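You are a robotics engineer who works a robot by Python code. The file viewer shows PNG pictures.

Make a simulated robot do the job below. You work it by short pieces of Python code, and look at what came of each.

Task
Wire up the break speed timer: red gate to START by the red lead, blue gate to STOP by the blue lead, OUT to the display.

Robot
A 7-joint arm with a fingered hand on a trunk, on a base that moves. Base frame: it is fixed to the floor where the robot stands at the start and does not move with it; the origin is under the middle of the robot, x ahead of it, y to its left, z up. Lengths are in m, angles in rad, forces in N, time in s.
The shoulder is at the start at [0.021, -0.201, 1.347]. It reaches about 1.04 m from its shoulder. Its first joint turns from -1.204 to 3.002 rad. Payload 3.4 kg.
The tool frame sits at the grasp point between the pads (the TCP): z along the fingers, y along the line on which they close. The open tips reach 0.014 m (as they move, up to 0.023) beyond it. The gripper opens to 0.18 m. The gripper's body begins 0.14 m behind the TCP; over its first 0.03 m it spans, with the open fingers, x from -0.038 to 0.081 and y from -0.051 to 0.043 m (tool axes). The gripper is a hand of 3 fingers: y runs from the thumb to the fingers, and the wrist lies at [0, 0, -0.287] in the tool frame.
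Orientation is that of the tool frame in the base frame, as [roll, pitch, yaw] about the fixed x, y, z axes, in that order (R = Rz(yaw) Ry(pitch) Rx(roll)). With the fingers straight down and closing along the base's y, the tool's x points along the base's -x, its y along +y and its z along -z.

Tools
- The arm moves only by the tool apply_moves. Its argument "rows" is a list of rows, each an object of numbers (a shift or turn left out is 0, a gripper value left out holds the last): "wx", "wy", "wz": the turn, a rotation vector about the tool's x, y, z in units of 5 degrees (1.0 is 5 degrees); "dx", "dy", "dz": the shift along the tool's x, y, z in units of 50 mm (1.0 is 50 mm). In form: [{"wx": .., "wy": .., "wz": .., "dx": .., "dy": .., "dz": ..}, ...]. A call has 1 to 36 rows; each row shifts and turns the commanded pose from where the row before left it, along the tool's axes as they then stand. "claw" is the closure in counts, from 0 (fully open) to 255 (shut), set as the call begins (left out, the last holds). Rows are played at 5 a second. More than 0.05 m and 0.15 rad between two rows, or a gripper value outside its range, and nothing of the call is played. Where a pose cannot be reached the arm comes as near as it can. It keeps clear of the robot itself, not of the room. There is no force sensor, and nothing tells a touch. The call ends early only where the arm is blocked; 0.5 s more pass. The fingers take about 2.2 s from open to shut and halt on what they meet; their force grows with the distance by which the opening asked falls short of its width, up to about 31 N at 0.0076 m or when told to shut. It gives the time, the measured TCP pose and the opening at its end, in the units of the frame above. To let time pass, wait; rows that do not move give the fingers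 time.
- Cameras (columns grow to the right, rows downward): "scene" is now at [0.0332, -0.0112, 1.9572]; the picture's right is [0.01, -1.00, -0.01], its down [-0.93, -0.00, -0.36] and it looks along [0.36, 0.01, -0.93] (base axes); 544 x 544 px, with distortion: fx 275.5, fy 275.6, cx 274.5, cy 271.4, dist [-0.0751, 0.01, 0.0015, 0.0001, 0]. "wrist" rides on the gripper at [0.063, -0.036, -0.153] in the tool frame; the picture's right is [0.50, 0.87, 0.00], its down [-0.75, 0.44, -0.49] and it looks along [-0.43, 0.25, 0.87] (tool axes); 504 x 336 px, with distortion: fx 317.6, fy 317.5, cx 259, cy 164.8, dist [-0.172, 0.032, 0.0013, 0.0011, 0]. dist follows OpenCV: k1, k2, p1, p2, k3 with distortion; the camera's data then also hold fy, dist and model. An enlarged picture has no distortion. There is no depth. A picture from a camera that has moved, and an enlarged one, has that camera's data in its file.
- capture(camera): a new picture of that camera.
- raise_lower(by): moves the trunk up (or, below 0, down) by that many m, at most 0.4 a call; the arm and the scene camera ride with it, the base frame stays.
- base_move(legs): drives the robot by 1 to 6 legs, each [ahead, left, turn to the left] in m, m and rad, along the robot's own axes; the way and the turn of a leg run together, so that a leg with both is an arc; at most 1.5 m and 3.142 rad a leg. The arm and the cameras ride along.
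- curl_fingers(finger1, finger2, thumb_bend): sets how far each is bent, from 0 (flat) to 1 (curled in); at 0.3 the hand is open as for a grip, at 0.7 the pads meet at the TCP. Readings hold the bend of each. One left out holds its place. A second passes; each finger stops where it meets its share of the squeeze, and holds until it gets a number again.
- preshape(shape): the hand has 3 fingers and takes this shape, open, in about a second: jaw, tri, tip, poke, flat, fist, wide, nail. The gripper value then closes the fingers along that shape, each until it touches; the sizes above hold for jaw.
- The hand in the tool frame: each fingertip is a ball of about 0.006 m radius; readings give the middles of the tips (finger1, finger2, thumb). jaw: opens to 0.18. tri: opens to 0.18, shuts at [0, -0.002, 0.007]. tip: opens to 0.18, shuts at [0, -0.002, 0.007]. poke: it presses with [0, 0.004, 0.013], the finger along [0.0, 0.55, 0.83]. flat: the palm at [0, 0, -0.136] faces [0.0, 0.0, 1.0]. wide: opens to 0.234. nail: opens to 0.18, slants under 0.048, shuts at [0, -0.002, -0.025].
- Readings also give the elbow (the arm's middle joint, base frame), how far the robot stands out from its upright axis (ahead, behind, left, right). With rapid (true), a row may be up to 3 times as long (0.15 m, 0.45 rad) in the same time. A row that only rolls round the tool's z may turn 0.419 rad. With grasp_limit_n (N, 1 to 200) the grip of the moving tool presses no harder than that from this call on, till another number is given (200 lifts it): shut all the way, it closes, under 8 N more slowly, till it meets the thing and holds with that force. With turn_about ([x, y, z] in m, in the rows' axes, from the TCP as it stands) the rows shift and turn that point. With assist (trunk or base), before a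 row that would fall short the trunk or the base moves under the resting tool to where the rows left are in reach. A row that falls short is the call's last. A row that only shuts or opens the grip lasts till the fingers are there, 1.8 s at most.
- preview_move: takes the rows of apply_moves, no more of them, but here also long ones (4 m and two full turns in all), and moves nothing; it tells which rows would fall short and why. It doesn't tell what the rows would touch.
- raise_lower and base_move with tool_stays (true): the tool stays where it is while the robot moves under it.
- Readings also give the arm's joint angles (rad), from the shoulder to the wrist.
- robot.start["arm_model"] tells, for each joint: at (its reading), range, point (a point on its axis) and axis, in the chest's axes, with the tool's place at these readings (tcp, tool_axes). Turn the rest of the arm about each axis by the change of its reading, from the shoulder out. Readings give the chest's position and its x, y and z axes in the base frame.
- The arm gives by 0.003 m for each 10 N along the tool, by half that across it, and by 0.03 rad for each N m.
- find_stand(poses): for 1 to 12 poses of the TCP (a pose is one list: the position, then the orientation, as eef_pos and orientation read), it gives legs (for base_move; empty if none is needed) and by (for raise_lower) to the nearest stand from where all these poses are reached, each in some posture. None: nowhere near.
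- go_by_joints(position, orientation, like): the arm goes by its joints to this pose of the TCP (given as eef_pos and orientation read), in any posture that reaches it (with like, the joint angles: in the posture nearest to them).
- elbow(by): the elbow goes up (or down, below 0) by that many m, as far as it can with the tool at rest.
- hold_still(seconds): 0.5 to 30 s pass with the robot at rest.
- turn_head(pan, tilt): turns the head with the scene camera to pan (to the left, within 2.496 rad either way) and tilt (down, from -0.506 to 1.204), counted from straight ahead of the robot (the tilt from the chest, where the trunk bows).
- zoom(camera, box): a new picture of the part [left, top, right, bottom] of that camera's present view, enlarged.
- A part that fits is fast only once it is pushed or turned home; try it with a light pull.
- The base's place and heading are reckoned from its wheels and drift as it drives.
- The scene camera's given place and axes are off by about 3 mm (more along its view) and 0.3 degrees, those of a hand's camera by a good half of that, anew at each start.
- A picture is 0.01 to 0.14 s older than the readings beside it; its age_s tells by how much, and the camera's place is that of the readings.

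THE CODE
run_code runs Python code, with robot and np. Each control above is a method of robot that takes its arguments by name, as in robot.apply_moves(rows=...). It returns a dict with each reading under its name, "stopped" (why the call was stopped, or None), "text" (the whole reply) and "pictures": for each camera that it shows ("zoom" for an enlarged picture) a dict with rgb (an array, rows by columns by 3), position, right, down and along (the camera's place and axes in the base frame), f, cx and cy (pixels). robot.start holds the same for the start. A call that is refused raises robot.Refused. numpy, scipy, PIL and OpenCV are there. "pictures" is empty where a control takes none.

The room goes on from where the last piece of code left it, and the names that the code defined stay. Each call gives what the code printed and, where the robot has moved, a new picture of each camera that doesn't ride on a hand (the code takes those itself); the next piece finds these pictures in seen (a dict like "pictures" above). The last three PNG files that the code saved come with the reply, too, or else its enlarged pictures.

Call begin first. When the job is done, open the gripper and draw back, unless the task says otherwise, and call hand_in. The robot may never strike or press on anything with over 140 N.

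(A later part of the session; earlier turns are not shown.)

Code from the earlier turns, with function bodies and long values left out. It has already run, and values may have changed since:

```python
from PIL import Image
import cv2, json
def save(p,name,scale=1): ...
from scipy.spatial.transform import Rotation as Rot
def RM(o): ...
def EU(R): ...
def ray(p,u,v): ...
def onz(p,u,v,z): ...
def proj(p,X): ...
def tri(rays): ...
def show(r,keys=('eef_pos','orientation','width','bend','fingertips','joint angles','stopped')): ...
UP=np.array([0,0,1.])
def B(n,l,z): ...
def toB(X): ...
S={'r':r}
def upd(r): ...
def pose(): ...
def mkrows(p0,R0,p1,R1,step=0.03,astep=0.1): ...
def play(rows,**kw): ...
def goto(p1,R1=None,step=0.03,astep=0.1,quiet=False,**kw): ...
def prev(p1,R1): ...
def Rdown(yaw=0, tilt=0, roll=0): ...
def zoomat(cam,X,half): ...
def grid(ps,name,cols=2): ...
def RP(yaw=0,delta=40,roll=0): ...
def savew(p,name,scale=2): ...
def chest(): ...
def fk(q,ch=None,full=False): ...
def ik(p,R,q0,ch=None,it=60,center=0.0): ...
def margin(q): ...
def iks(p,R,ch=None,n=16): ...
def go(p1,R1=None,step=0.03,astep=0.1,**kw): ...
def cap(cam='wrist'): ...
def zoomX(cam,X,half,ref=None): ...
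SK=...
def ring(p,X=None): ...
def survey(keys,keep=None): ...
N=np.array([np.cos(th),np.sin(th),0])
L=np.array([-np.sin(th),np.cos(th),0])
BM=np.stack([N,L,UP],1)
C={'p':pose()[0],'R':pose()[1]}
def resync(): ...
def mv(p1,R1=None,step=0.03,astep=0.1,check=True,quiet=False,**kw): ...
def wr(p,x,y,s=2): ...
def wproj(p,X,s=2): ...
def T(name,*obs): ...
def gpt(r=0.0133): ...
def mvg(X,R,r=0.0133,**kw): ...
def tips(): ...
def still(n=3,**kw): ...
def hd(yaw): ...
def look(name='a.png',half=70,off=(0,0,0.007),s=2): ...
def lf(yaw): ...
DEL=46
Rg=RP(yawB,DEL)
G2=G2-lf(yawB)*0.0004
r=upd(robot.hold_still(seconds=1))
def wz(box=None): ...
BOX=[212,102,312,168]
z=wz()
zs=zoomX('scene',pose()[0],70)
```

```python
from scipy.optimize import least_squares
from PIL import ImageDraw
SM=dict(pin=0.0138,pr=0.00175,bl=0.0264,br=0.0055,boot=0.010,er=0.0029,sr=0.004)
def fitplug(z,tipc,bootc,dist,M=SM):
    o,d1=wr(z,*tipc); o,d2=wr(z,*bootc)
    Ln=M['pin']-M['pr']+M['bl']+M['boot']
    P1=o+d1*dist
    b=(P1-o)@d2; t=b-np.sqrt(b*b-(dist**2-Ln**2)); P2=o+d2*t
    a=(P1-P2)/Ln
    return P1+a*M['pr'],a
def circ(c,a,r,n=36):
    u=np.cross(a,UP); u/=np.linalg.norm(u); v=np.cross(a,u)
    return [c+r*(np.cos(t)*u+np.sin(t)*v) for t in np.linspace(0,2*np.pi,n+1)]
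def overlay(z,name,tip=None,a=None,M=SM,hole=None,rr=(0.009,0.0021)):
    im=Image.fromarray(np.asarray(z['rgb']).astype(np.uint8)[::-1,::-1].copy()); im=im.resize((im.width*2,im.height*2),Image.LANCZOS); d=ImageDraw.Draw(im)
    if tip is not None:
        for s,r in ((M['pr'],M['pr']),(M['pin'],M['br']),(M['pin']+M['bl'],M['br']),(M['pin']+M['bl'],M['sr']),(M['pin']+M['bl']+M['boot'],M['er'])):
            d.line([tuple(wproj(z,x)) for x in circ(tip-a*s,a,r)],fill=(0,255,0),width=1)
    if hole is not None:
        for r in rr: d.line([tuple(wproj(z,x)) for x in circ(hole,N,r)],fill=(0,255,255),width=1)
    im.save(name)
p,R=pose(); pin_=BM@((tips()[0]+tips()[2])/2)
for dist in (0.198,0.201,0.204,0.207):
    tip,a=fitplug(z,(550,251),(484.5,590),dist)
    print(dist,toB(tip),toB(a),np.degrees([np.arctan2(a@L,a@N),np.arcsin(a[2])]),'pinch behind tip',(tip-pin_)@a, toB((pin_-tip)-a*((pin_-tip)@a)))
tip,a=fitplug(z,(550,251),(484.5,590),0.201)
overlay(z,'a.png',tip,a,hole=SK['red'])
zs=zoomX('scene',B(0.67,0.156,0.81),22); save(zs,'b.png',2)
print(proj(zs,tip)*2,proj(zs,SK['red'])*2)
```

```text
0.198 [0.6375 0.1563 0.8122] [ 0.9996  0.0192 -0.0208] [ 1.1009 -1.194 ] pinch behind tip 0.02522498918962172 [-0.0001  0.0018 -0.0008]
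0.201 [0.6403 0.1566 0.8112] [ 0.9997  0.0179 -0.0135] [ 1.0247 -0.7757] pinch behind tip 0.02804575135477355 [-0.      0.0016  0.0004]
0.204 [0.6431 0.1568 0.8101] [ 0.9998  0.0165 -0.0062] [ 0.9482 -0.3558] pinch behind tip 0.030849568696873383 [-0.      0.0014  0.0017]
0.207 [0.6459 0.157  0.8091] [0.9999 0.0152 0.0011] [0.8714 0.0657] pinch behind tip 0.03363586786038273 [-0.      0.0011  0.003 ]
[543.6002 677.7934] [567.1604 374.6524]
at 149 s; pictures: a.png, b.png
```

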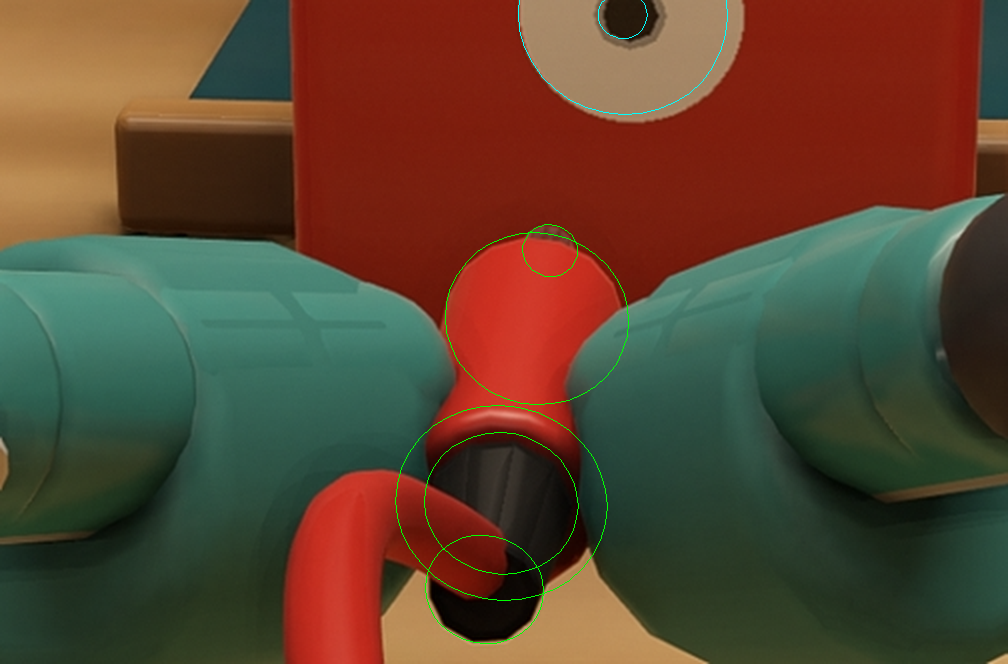

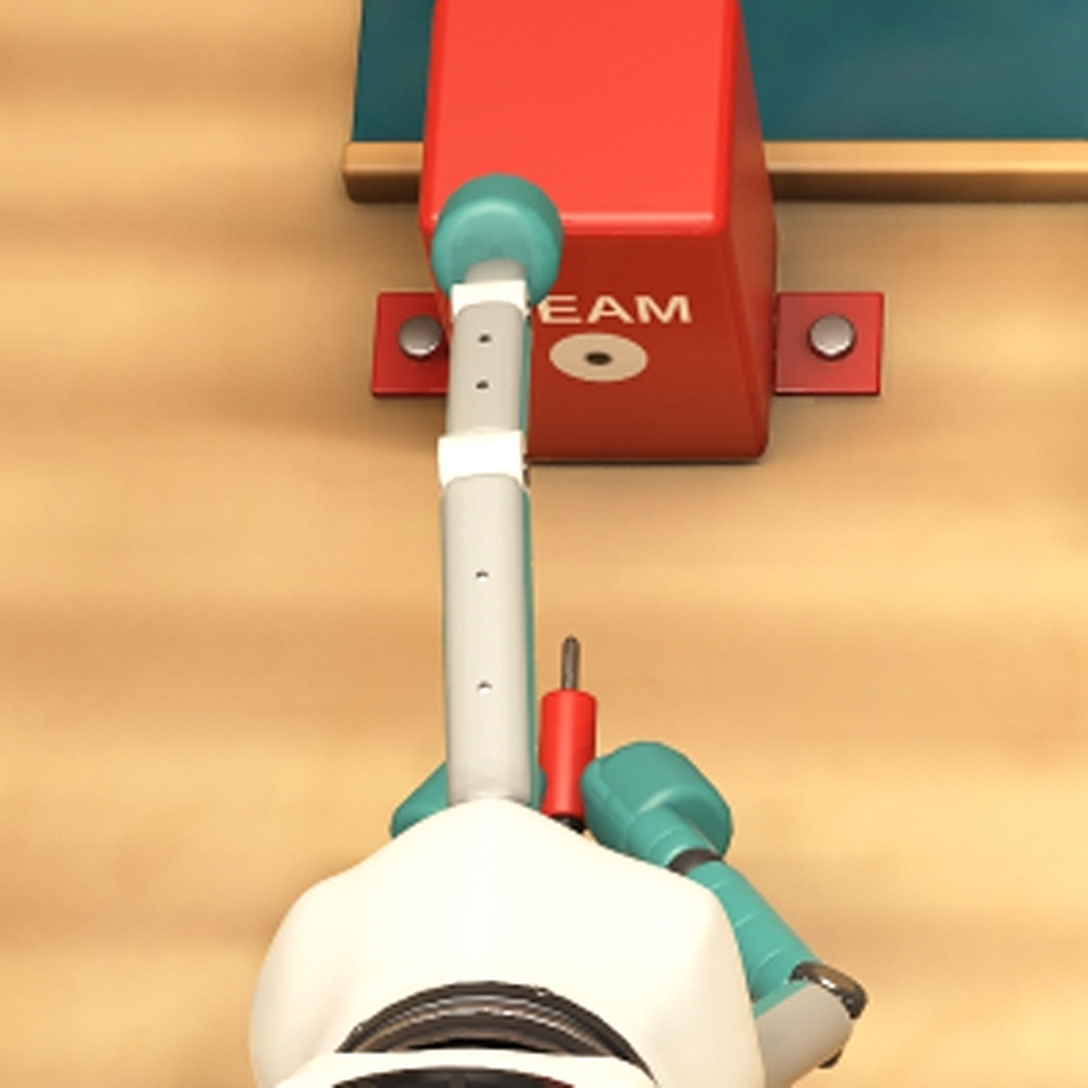

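```python
def depthfit(z,tipc,bootc,zs,tip_px,ring_px,hole,M=SM,s=2):
    off=np.array(ring_px)-proj(zs,hole)*s
    best=min(((np.linalg.norm(proj(zs,fitplug(z,tipc,bootc,d,M)[0])*s+off-np.array(tip_px)),d) for d in np.arange(0.18,0.24,0.0002)))
    return best
print(depthfit(z,(550,251),(484.5,590),zs,(571,636),(598,358),SK['red']))
DIST=0.208
tip,a=fitplug(z,(550,251),(484.5,590),DIST)
P={}
def setplug(z,tip,a):
    p,R=z['pose']; P['t']=R.T@(tip-p); P['a']=R.T@a
    print('tip',toB(tip),'yaw,pitch',np.degrees([np.arctan2(a@L,a@N),np.arcsin(a[2])]).round(2),'tool',P['t'],P['a'])
setplug(z,tip,a)
def alignR(Rm,target=None):
    # rotation to command so that the plug axis (measured pose Rm) points along target
    a=Rm@P['a']; t=N if target is None else target
    v=np.cross(a,t); ang=np.arctan2(np.linalg.norm(v),a@t)
    return Rot.from_rotvec(v/max(1e-12,np.linalg.norm(v))*ang).as_matrix()
def tipnow():
    p,R=pose(); return p+R@P['t']
def mvtip(X,align=False,**kw):
    # relative move: the tip (as measured) goes to X
    p,R=pose(); dR=alignR(R) if align else np.eye(3)
    R1=dR@C['R']; tipc=C['p']+C['R']@P['t']+(X-tipnow())
    return mv(tipc-R1@P['t'],R1,**kw)
def shift(dn=0,dl=0,dz=0,**kw):
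    kw.setdefault('check',False); kw.setdefault('step',0.004)
    return mv(C['p']+B(dn,dl,dz)/1000,C['R'],**kw)
mvtip(SK['red']-N*0.014,align=True,step=0.01)
z=wz(); p,R=z['pose']; overlay(z,'a.png',tipnow(),R@P['a'],hole=SK['red'],rr=(0.0097,0.0021))
zs=zoomX('scene',B(0.69,0.156,0.81),22); save(zs,'b.png',2)
print(toB(tipnow()-SK['red'])*1000, proj(zs,tipnow())*2-proj(zs,SK['red'])*2)
```

```text
(np.float64(3.854620925115021), np.float64(0.2082000000000008))
tip [0.6469 0.1571 0.8087] yaw,pitch [0.85 0.21] tool [-0.0177  0.0069  0.0362] [-0.6642  0.2968  0.6861]
at [0.6591 0.1581 0.8186] err mm [-0.5  2.3 -0.1] ang [ 0.14  0.43 -0.08] q [ 0.78  0.01 -1.51  1.24  0.02 -1.18  0.4 ] w 0.0035
[-12.8238   1.6724  -0.3979] [-11.7233  57.6701]
at 150 s; pictures: scene, a.png, b.png
```

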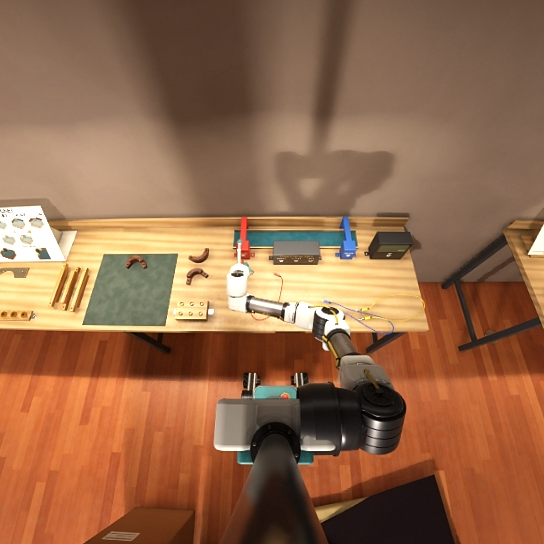

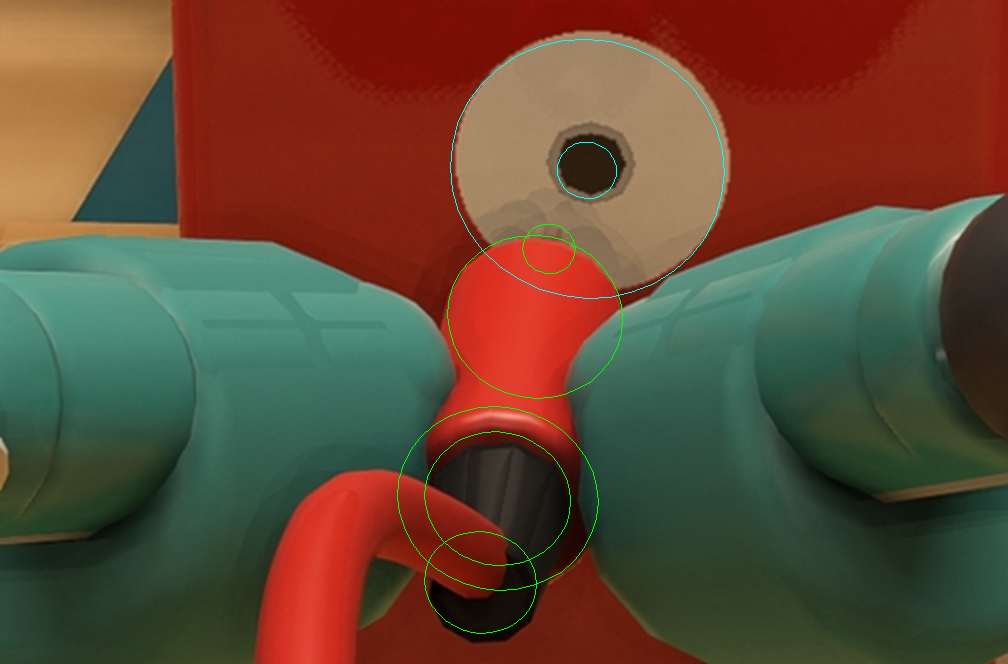

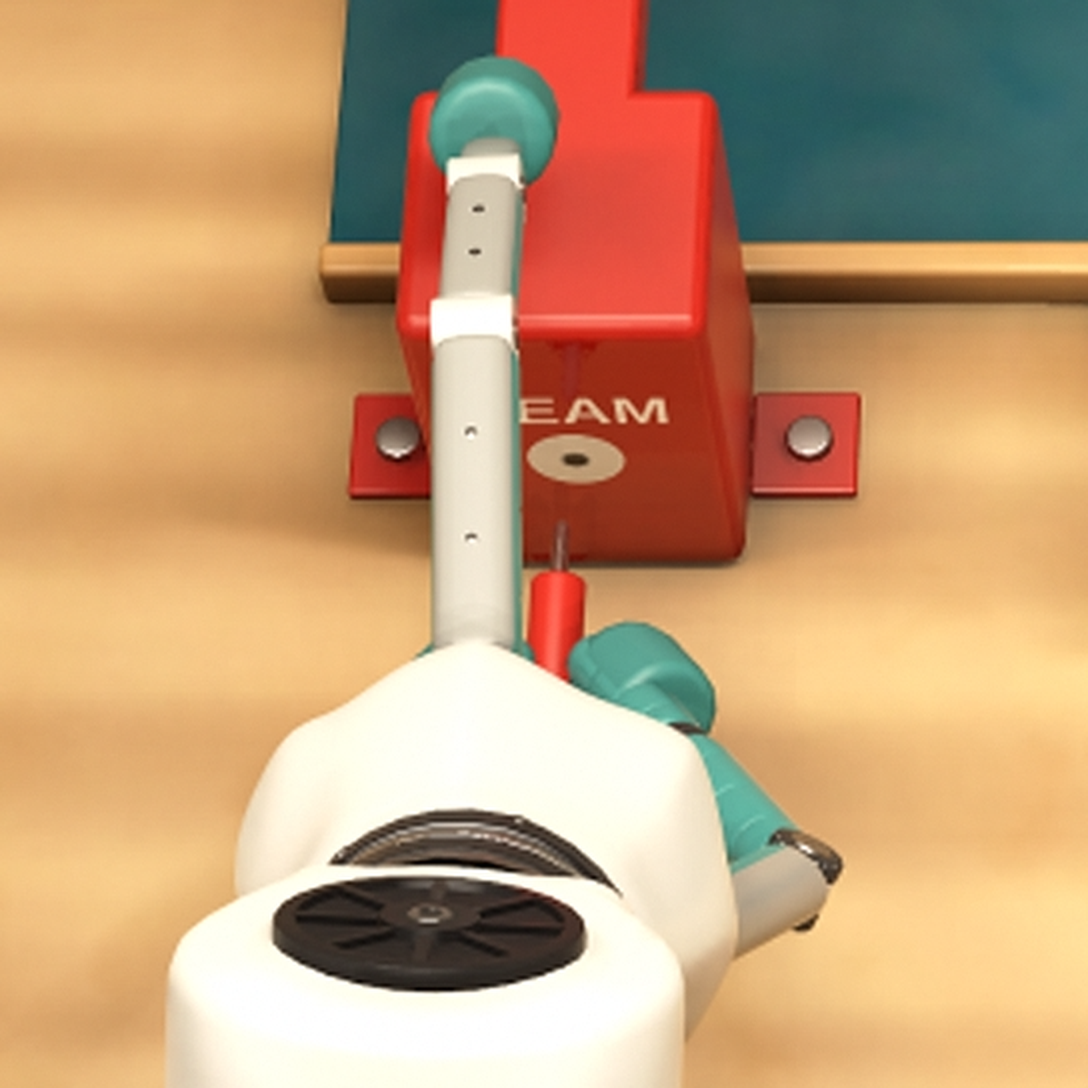

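```python
from scipy.ndimage import map_coordinates
def cf(z):
    Rc=np.stack([z['right'],z['down'],z['along']],1); u,_,v=np.linalg.svd(Rc); return np.array(z['position'],float),u@v
def setplugc(z,tip,a):
    setplug(z,tip,a); o,Rc=cf(z); P['tc']=Rc.T@(tip-o); P['ac']=Rc.T@a
def plugin(z):
    o,Rc=cf(z); return o+Rc@P['tc'],Rc@P['ac']
def ringfit(z,X0,r0=0.0097,angs=(-15,195)):
    g=cv2.GaussianBlur(np.asarray(z['rgb']).astype(np.float32).min(2),(0,0),0.8)
    X=X0.copy(); rad=r0
    for it,wd in enumerate((0.003,0.0015)):
        pts=[]
        for t in np.radians(np.linspace(*angs,50)):
            dv=np.cos(t)*L+np.sin(t)*UP; rs=np.linspace(rad-wd,rad+wd,61)
            uv=np.array([proj(z,X+dv*s) for s in rs])
            if uv.min()<1 or uv[:,0].max()>g.shape[1]-2 or uv[:,1].max()>g.shape[0]-2: continue
            v=map_coordinates(g,[uv[:,1],uv[:,0]],order=1); dg=-np.gradient(v); i=int(np.argmax(dg))
            if i<3 or i>57 or dg[i]<1.0: continue
            w=np.maximum(dg[i-3:i+4],0); s=(rs[i-3:i+4]*w).sum()/w.sum()
            pts.append([(X-X0+dv*s)@L,(X-X0+dv*s)@UP])
        pts=np.array(pts)*1000
        f=least_squares(lambda c:np.hypot(pts[:,0]-c[0],pts[:,1]-c[1])-c[2],[(X-X0)@L*1000,(X-X0)@UP*1000,rad*1000],loss='cauchy',f_scale=0.1)
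        X=X0+(f.x[0]*L+f.x[1]*UP)/1000; rad=f.x[2]/1000
    return X,rad,int((np.abs(f.fun)<0.15).sum())
tip,a=fitplug(z,(550,251),(484.5,590),DIST); setplugc(z,tip,a)
def meas(key,name=None,M=SM,r0=0.0097):
    z=wz(); tip,a=plugin(z); X,rad,n=ringfit(z,SK[key],r0)
    e=toB(X-tip)*1000
    print('hole - tip (n,l,z) mm',e.round(2),'ring r',round(rad*1000,2),n,'plug yaw,pitch',np.degrees([np.arctan2(a@L,a@N),np.arcsin(a[2])]).round(2))
    if name: overlay(z,name,tip,a,M,hole=X,rr=(rad,0.0021))
    return e,z
e,z=meas('red')
shift(e[0]-8,e[1],e[2]); e,z=meas('red','a.png')
shift(e[0]-4,e[1],e[2]); e,z=meas('red','b.png')
zs=zoomX('scene',B(0.69,0.156,0.81),22); save(zs,'c.png',2)
```

```text
tip [0.696  0.1578 0.8058] yaw,pitch [-0.02 -0.05] tool [-0.017   0.0065  0.0346] [-0.6631  0.3004  0.6856]
hole - tip (n,l,z) mm [14.55 -1.85  0.48] ring r 9.7 50 plug yaw,pitch [-0.02 -0.05]
at [0.6663 0.1562 0.8179] err mm [ 0.1  2.3 -1.3] ang [0.12 0.23 0.05] q [ 0.78  0.01 -1.5   1.23  0.03 -1.16  0.39] w 0.0035
hole - tip (n,l,z) mm [ 6.65  0.08 -0.02] ring r 9.66 50 plug yaw,pitch [-0.04  0.03]
at [0.6693 0.1549 0.8189] err mm [ 0.5  0.9 -0.2] ang [0.12 0.23 0.05] q [ 0.79  0.01 -1.5   1.22  0.03 -1.16  0.39] w 0.0035
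hole - tip (n,l,z) mm [ 4.72 -0.35 -0.  ] ring r 9.64 50 plug yaw,pitch [-0.08  0.12]
at 151 s; pictures: scene, a.png, b.png, c.png
```

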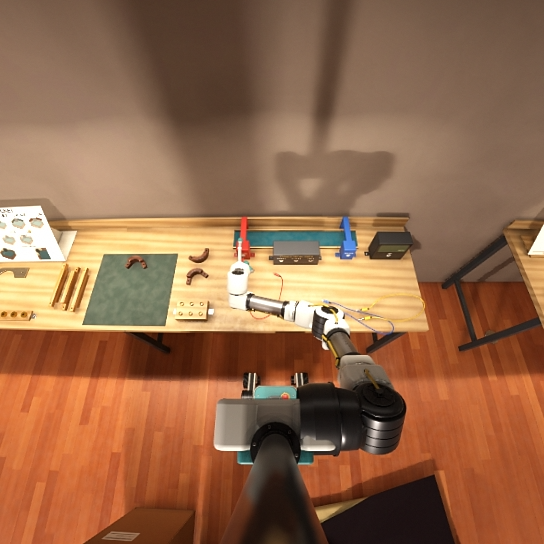

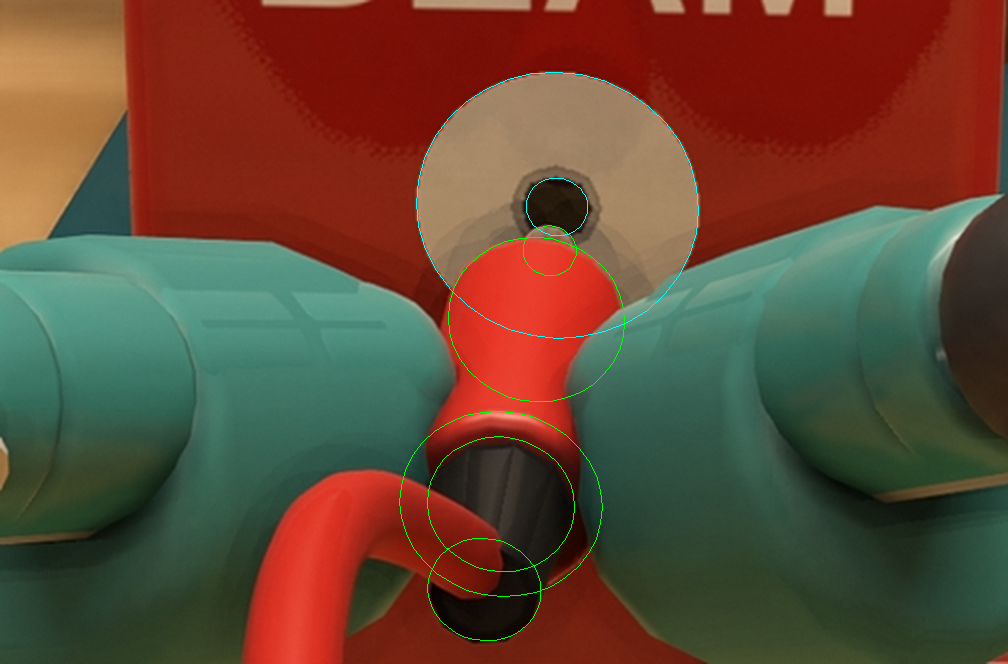

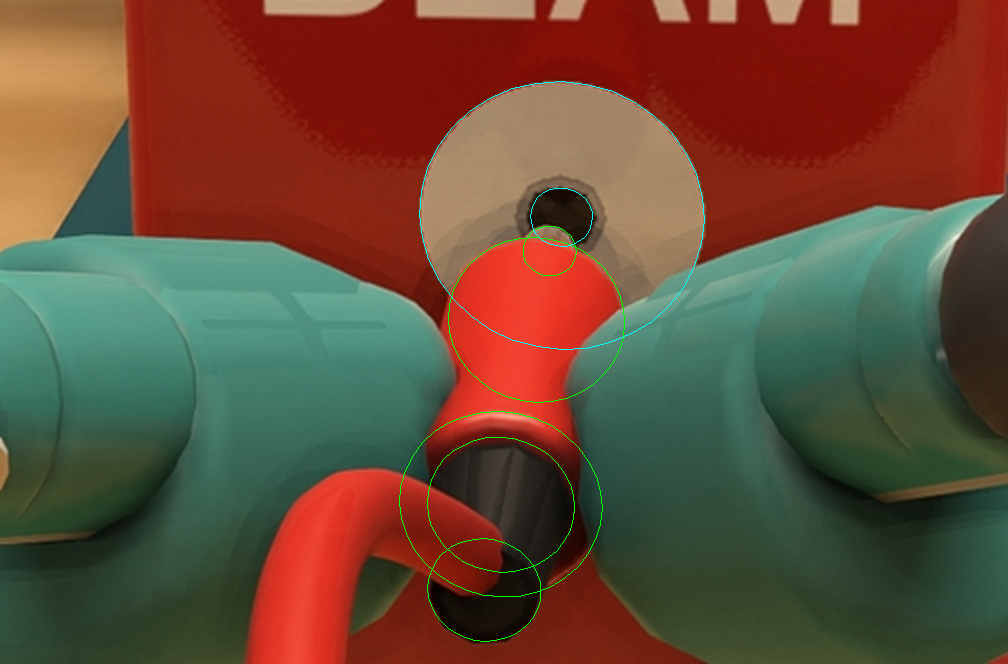

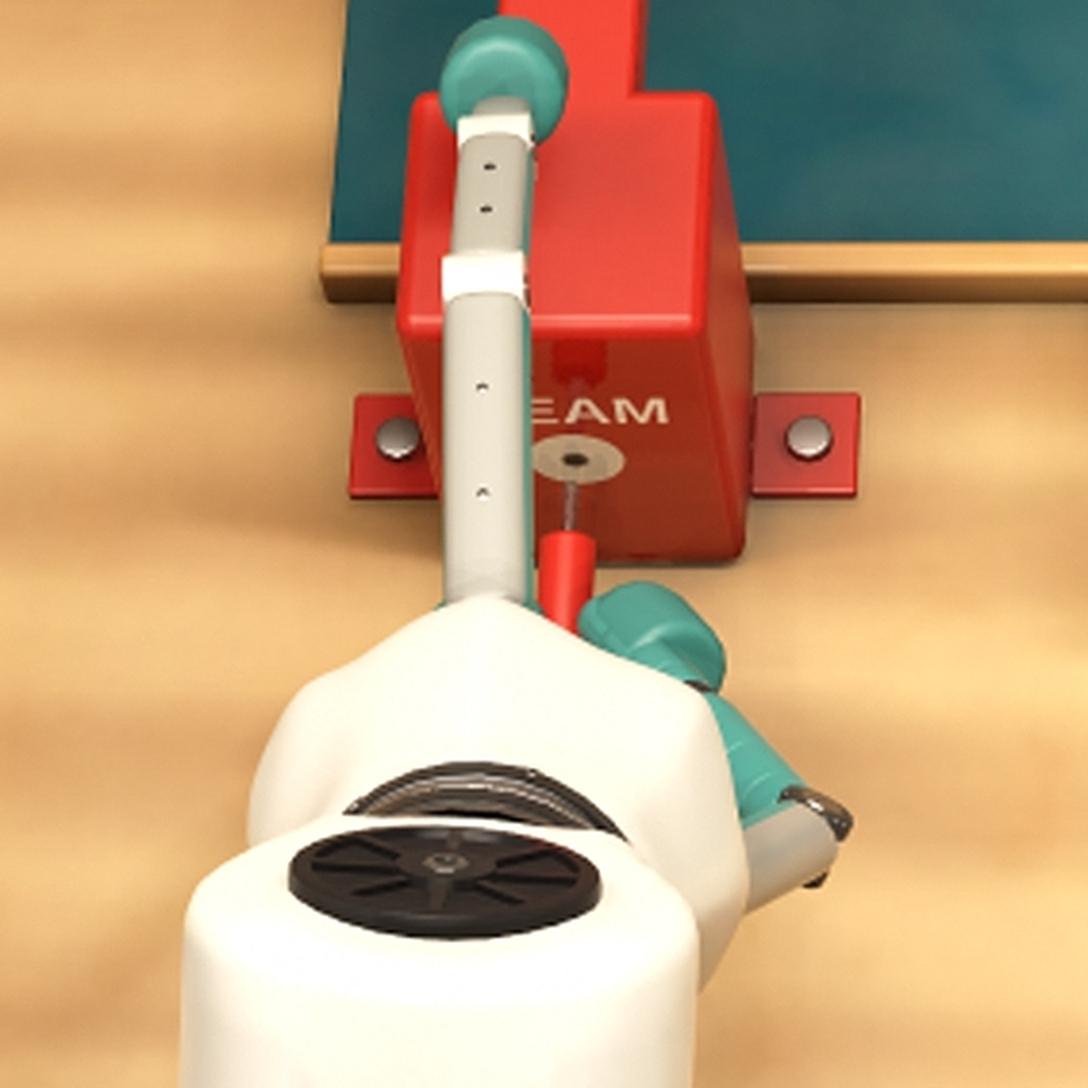

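```python
ims=[]
def crop(name,box=(330,60,780,660)): return np.asarray(Image.open(name).crop(box))
shift(3,e[1],0); e,z=meas('red','t.png'); ims.append(crop('t.png')); print(S['r']['fingertips'])
shift(3,0.7*e[1],0); e,z=meas('red','t.png'); ims.append(crop('t.png')); print(S['r']['fingertips'])
shift(3,0,0); e,z=meas('red','t.png'); ims.append(crop('t.png')); print(S['r']['fingertips'])
grid(ims,'a.png',3)
zs=zoomX('scene',B(0.69,0.156,0.81),22); save(zs,'c.png',2)
```

```text
at [0.6712 0.1555 0.8185] err mm [-0.6  1.8 -0.6] ang [0.12 0.23 0.05] q [ 0.79  0.   -1.5   1.21  0.03 -1.15  0.39] w 0.0035
hole - tip (n,l,z) mm [-0.01 -0.55  0.73] ring r 9.58 50 plug yaw,pitch [-0.09 -0.02]
[[0.0075, 0.0068, 0.0109], [-0.0858, 0.0506, 0.0029], [-0.0001, -0.0092, 0.0092]]
at [0.6747 0.1553 0.8183] err mm [-0.2  2.  -0.8] ang [0.12 0.23 0.05] q [ 0.79  0.   -1.5   1.2   0.04 -1.15  0.39] w 0.0035
hole - tip (n,l,z) mm [-0.5   0.74 -0.03] ring r 9.69 48 plug yaw,pitch [-0.12 -0.05]
[[0.0075, 0.0068, 0.0109], [-0.0858, 0.0506, 0.0029], [-0.0001, -0.0092, 0.0092]]
at [0.6761 0.1548 0.8168] err mm [-1.7  1.5 -2.3] ang [ 0.04  0.36 -0.17] q [ 0.8   0.   -1.5   1.19  0.04 -1.14  0.38] w 0.0034
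hole - tip (n,l,z) mm [-4.36  0.12  0.81] ring r 9.61 48 plug yaw,pitch [-0.1  -0.03]
[[0.0075, 0.0068, 0.0109], [-0.0858, 0.0506, 0.0029], [-0.0001, -0.0092, 0.0092]]
at 153 s; pictures: scene, t.png, a.png, c.png
```

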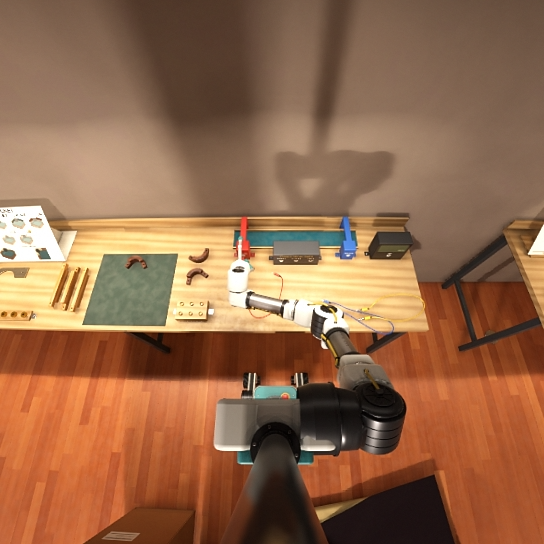

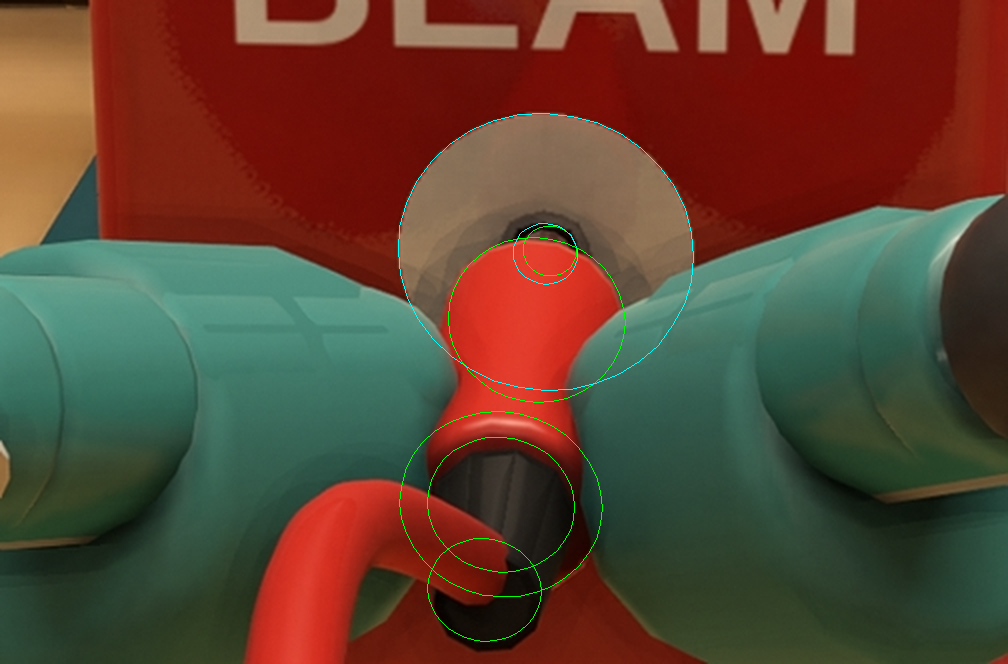

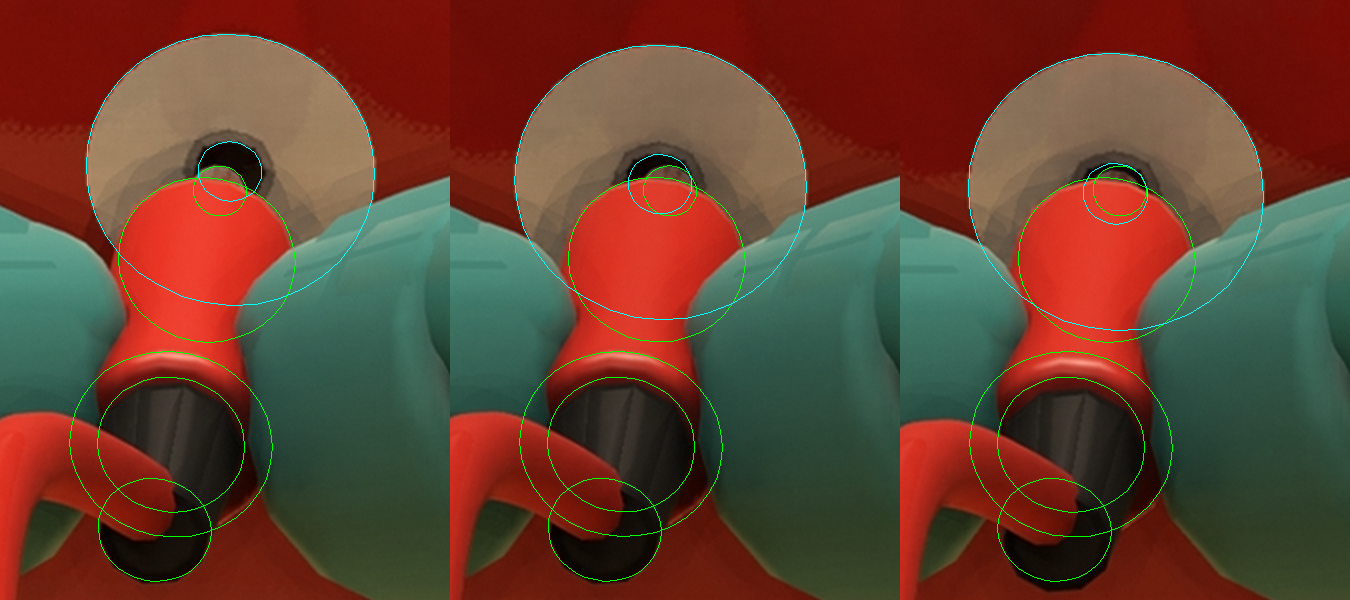

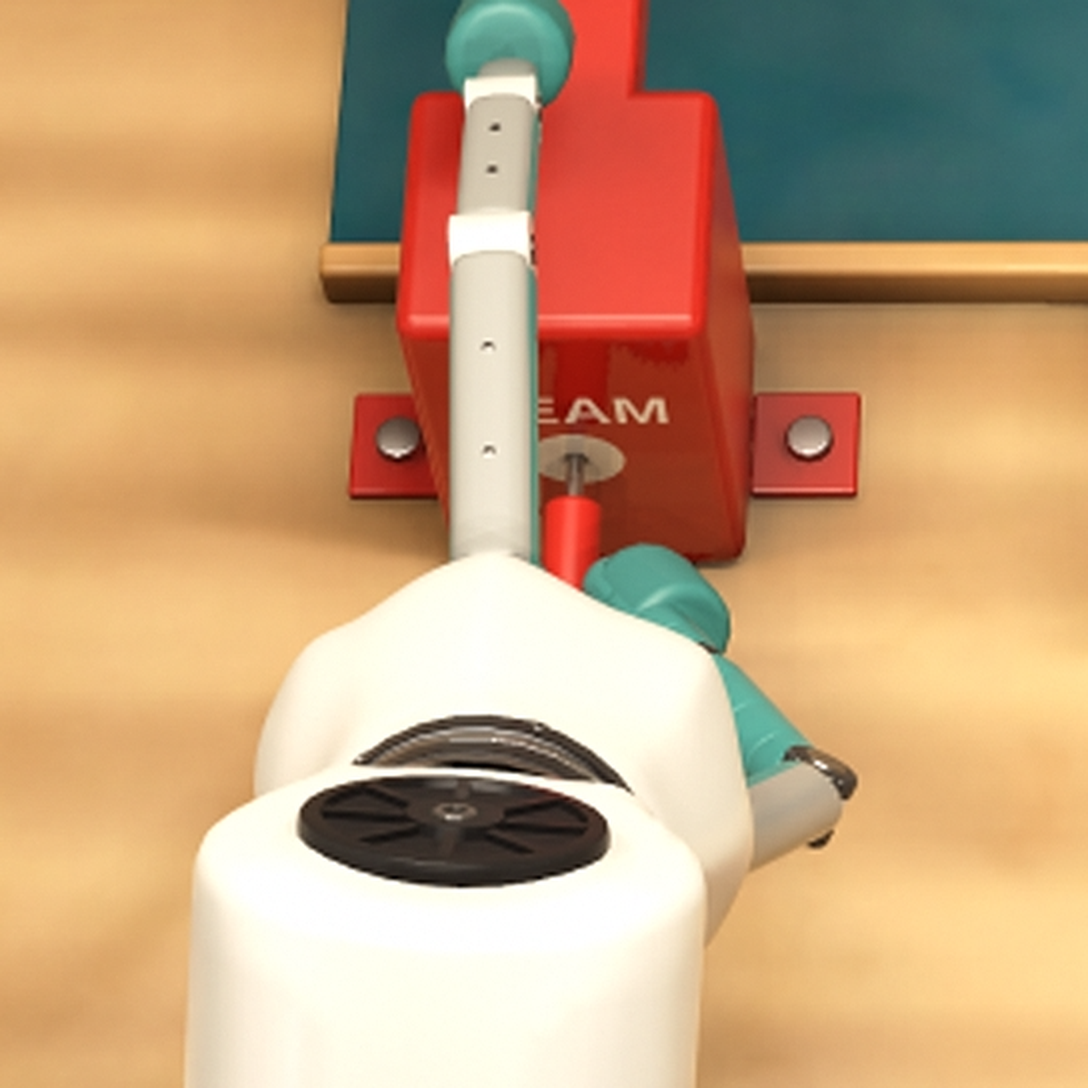

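```python
ims=[];ims2=[]
def szoom(key):
    zs=zoomX('scene',SK[key]-N*0.012,22); u,v=proj(zs,SK[key]-N*0.012); u=int(u)+10;v=int(v)-8
    return np.asarray(Image.fromarray(zs['rgb']).crop((u-56,v-56,u+56,v+56)).resize((448,448),Image.LANCZOS))
for i in range(3):
    shift(2.5,0,0); e,z=meas('red','t.png'); ims.append(crop('t.png')); print(S['r']['fingertips']); ims2.append(szoom('red'))
grid(ims,'a.png',3); grid(ims2,'b.png',3)
```

```text
at [0.6769 0.1562 0.8182] err mm [-3.5  2.9 -0.9] ang [ 0.04  0.36 -0.17] q [ 0.8  -0.   -1.5   1.18  0.04 -1.14  0.38] w 0.0034
hole - tip (n,l,z) mm [-3.98 -0.01  0.09] ring r 9.7 47 plug yaw,pitch [-0.2  -0.17]
[[0.0082, 0.006, 0.0099], [-0.0858, 0.0506, 0.0029], [-0.0004, -0.0108, 0.0087]]
at [0.6811 0.1546 0.8186] err mm [-1.8  1.4 -0.5] ang [ 0.04  0.36 -0.17] q [ 0.8  -0.01 -1.49  1.17  0.04 -1.13  0.38] w 0.0
hole - tip (n,l,z) mm [-7.17  0.13 -0.21] ring r 9.67 38 plug yaw,pitch [-0.15 -0.09]
[[0.0064, 0.0034, 0.009], [-0.0875, 0.0512, 0.0025], [0.0, -0.0094, 0.0084]]
at [0.6832 0.156  0.8191] err mm [-2.2  2.8 -0. ] ang [0.15 0.35 0.01] q [ 0.8  -0.01 -1.49  1.17  0.05 -1.13  0.38] w 0.0
hole - tip (n,l,z) mm [-10.51   0.21  -0.33] ring r 9.64 35 plug yaw,pitch [-0.09 -0.09]
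[[0.0083, 0.0026, 0.0099], [-0.1016, 0.0592, -0.0016], [0.0, -0.0094, 0.0084]]
at 156 s; pictures: scene, t.png, a.png, b.png
```

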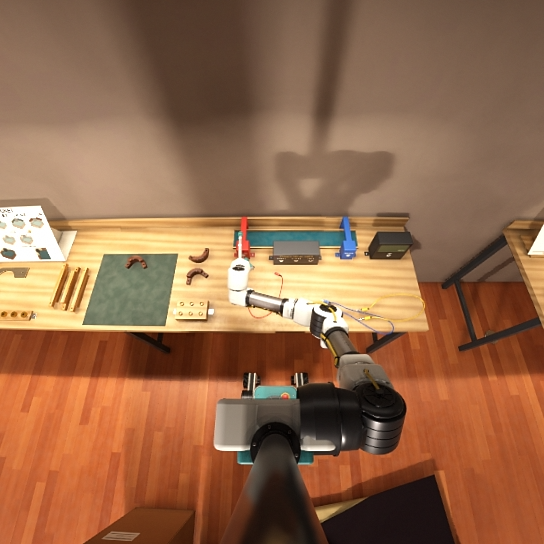

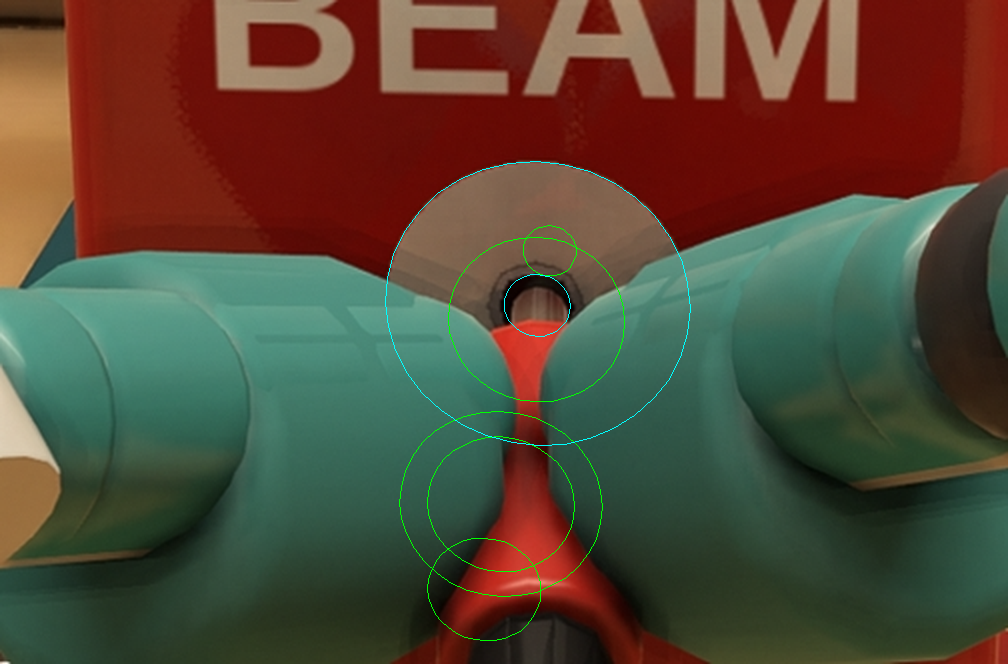

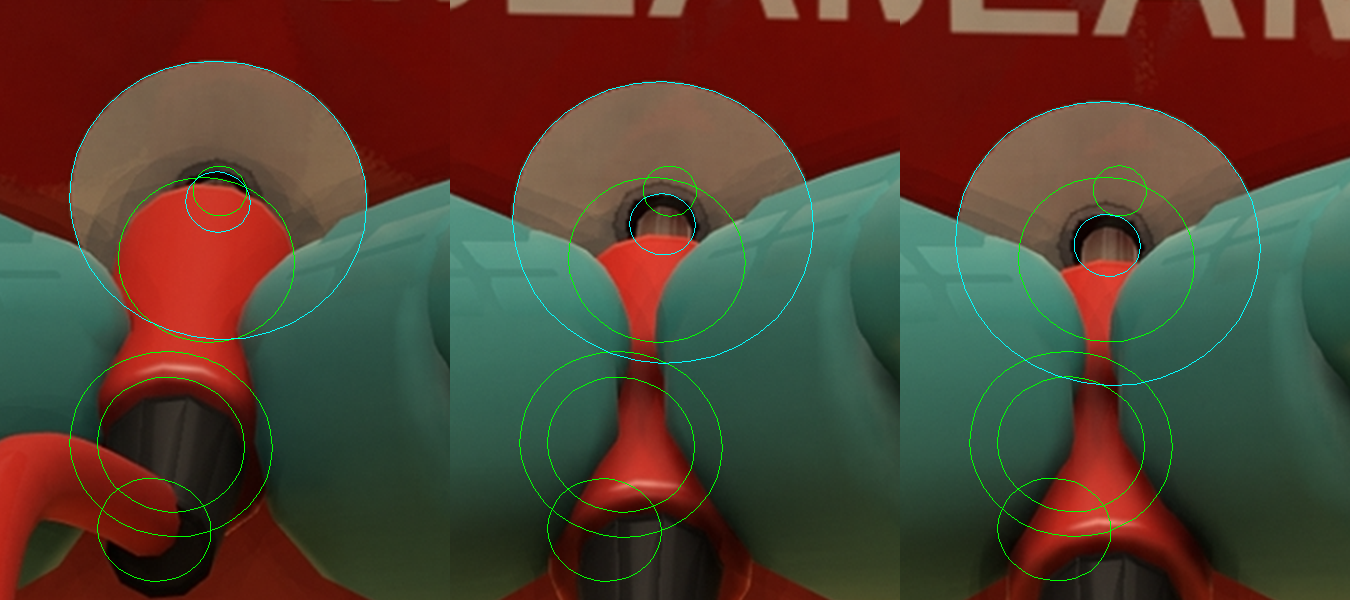

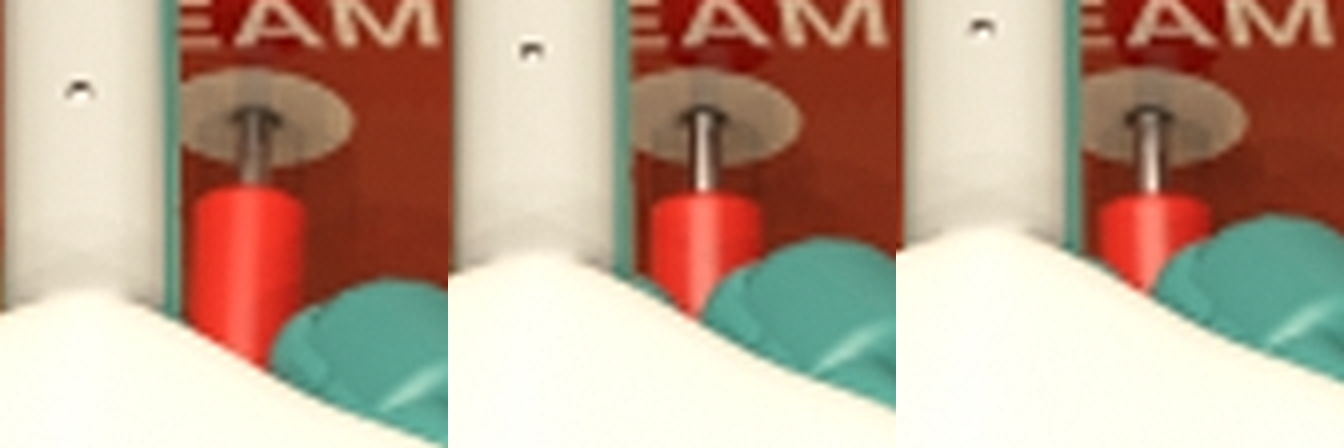

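```python
BOX2=[192,70,332,163]
z=wz(BOX2); savew(z,'a.png'); savew(cap(),'b.png')
print(S['r']['text']); print(tips(), toB(SK['red']))
```

```text
time_s: 155.5
eef_pos: [0.5065, 0.4843, 0.8191]
orientation: [2.696, 0.636, 3.079]
width: 0.0
shape: fingers
bend: [0.69, 0.15, 0.7]
fingertips: [[0.0083, 0.0026, 0.0099], [-0.1016, 0.0592, -0.0016], [0.0, -0.0094, 0.0084]]
joint angles: [0.803, -0.007, -1.492, 1.166, 0.047, -1.126, 0.375]
elbow: [0.3413, 0.0122, 1.0824]
joints allow a turn about the tool's z of: [3.316, -4.189]
trunk travel left (down, up): [-0.453, 0.089]
robot x, y, heading: [0.0013, -0.0023, 0.539]
stands out: [0.777, 0.271, 0.254, 0.262]
chest position: [0.0053, 0.0006, 1.3482]
chest axes: [[0.8583, 0.513, -0.0066], [-0.513, 0.8584, 0.0013], [0.0064, 0.0023, 1.0]]
head pan, tilt: [-0.002, 1.1]
[[0.6852 0.1627 0.8079]
 [0.7672 0.1624 0.9011]
 [0.6861 0.1481 0.8097]] [0.7106 0.1563 0.8056]
at 156 s; pictures: a.png, b.png
```

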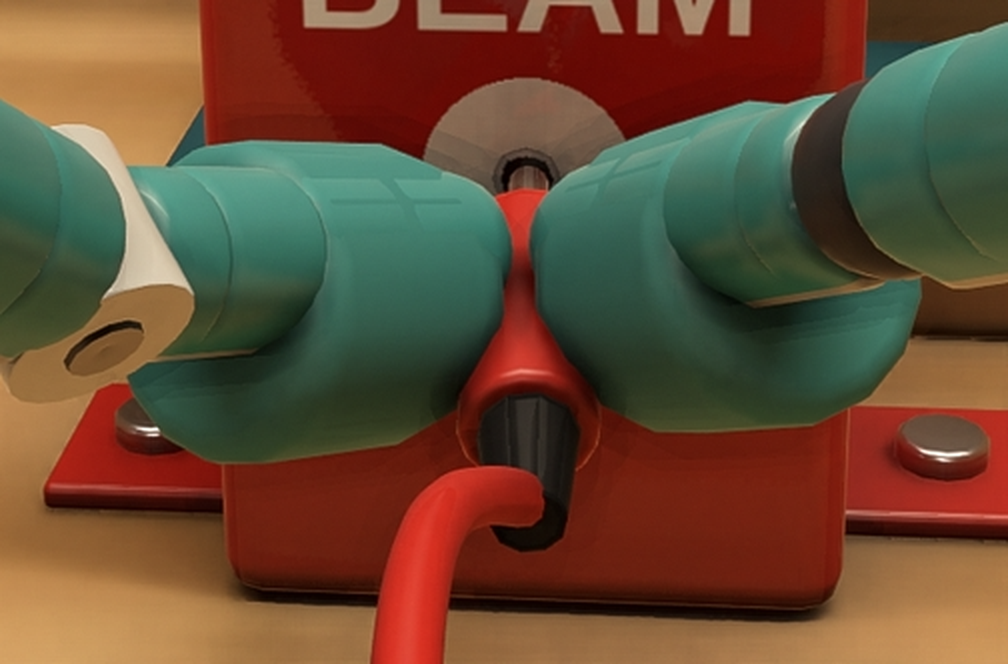

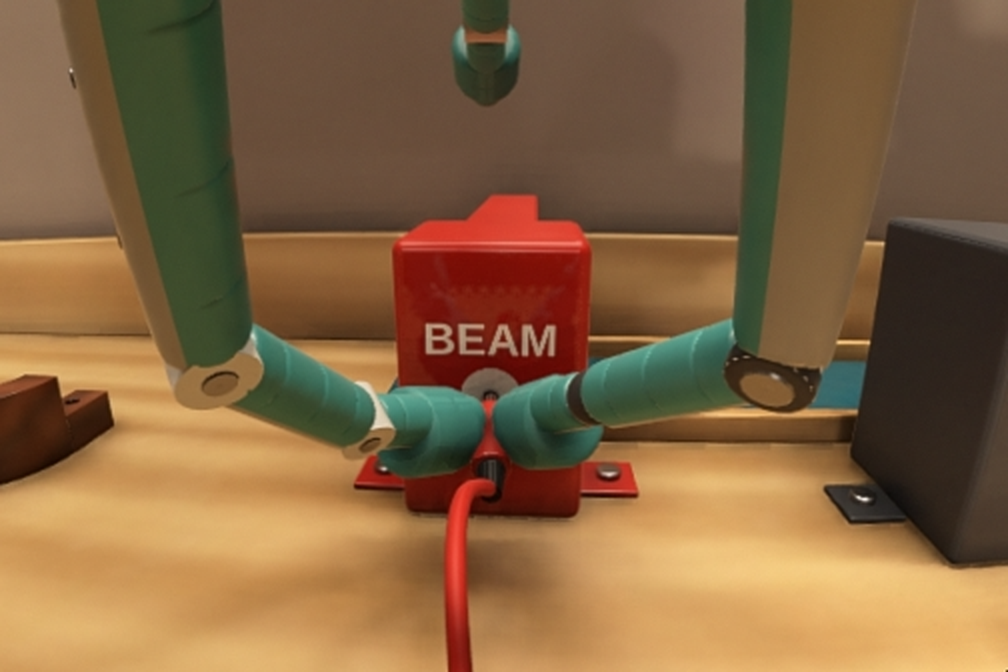

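```python
r=upd(robot.curl_fingers(finger1=0.655,thumb_bend=0.655)); r=upd(robot.hold_still(seconds=0.5)); show(r)
z=wz(BOX2); savew(z,'a.png'); grid([szoom('red')],'b.png',1)
```

```text
eef_pos [0.5089, 0.4833, 0.819] | orientation [2.696, 0.636, 3.079] | width 0.0156 | bend [0.65, 0.15, 0.65] | fingertips [[0.0162, 0.0082, 0.0076], [-0.1016, 0.0592, -0.0016], [-0.0002, -0.0178, 0.0075]] | joint angles [0.803, -0.007, -1.492, 1.164, 0.045, -1.124, 0.377] | stopped None |
at 157 s; pictures: scene, a.png, b.png
```

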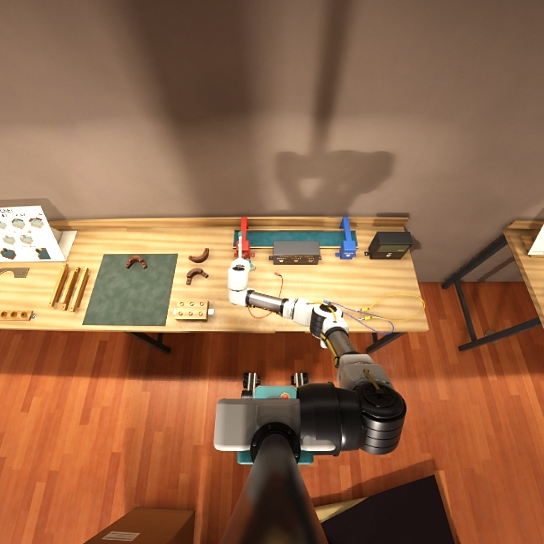

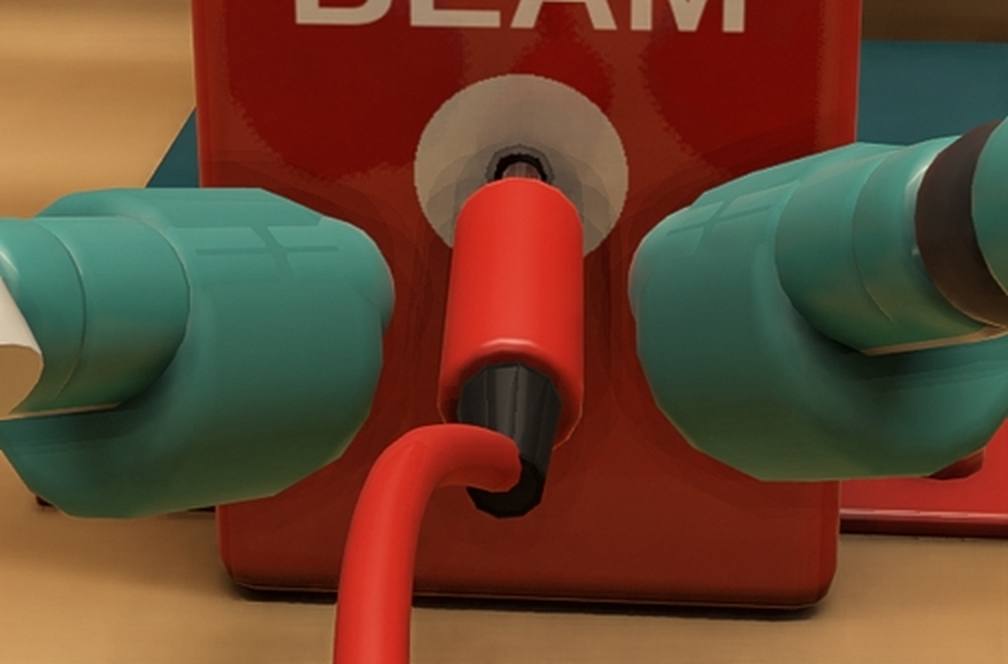

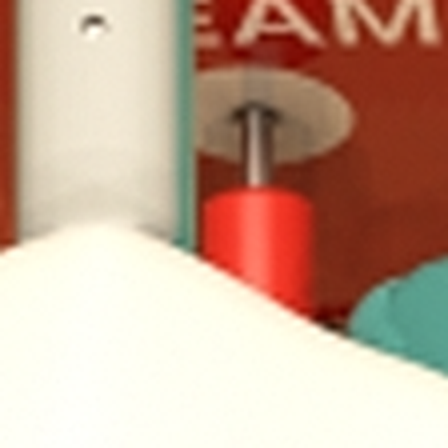

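```python
def fit_in_socket(z,hole,bootc,depth,M=SM):
    Ln=M['pin']+M['bl']+M['boot']-depth
    o,d2=wr(z,*bootc); b=(hole-o)@d2; t=b-np.sqrt(b*b-(np.linalg.norm(hole-o)**2-Ln**2)); P2=o+d2*t
    a=(hole-P2)/Ln
    print('yaw,pitch',np.degrees([np.arctan2(a@L,a@N),np.arcsin(a[2])]).round(2))
    return hole+a*depth,a
H,rad,n=ringfit(z,SK['red']); print(toB(H-SK['red'])*1000,rad,n)
tip,a=fit_in_socket(z,H,(505,479),0.0035); overlay(z,'a.png',tip,a,hole=H,rr=(rad,0.0021))
r=upd(robot.curl_fingers(finger1=0.62,thumb_bend=0.62))
shift(-8,0,28,step=0.01); shift(-45,0,5,step=0.015)
r=upd(robot.preshape(shape='jaw')) if False else r
r=still(10,claw=218); show(r); print(r['shape'])
savew(cap(),'b.png')
```

```text
[-0.     -0.1795  0.18  ] 0.009685551792075725 50
yaw,pitch [2.87 5.42]
at [0.6761 0.1553 0.8441] err mm [-1.3  2.  -3. ] ang [0.15 0.35 0.01] q [ 0.81  0.02 -1.47  1.26  0.06 -1.2   0.35] w 0.0273
at [0.6313 0.1546 0.8506] err mm [-1.1  1.3 -1.5] ang [0.15 0.35 0.01] q [ 0.77  0.06 -1.49  1.43  0.01 -1.31  0.39] w 0.0273
eef_pos [0.4626, 0.4564, 0.8507] | orientation [2.696, 0.636, 3.079] | width 0.0262 | bend [0.64, 0.64, 0.64] | fingertips [[0.0164, 0.0099, 0.0069], [-0.0167, 0.01, 0.0074], [-0.0001, -0.0186, 0.0069]] | joint angles [0.771, 0.063, -1.491, 1.426, 0.014, -1.312, 0.389] | stopped None | 
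jaw
at 165 s; pictures: scene, a.png, b.png
```

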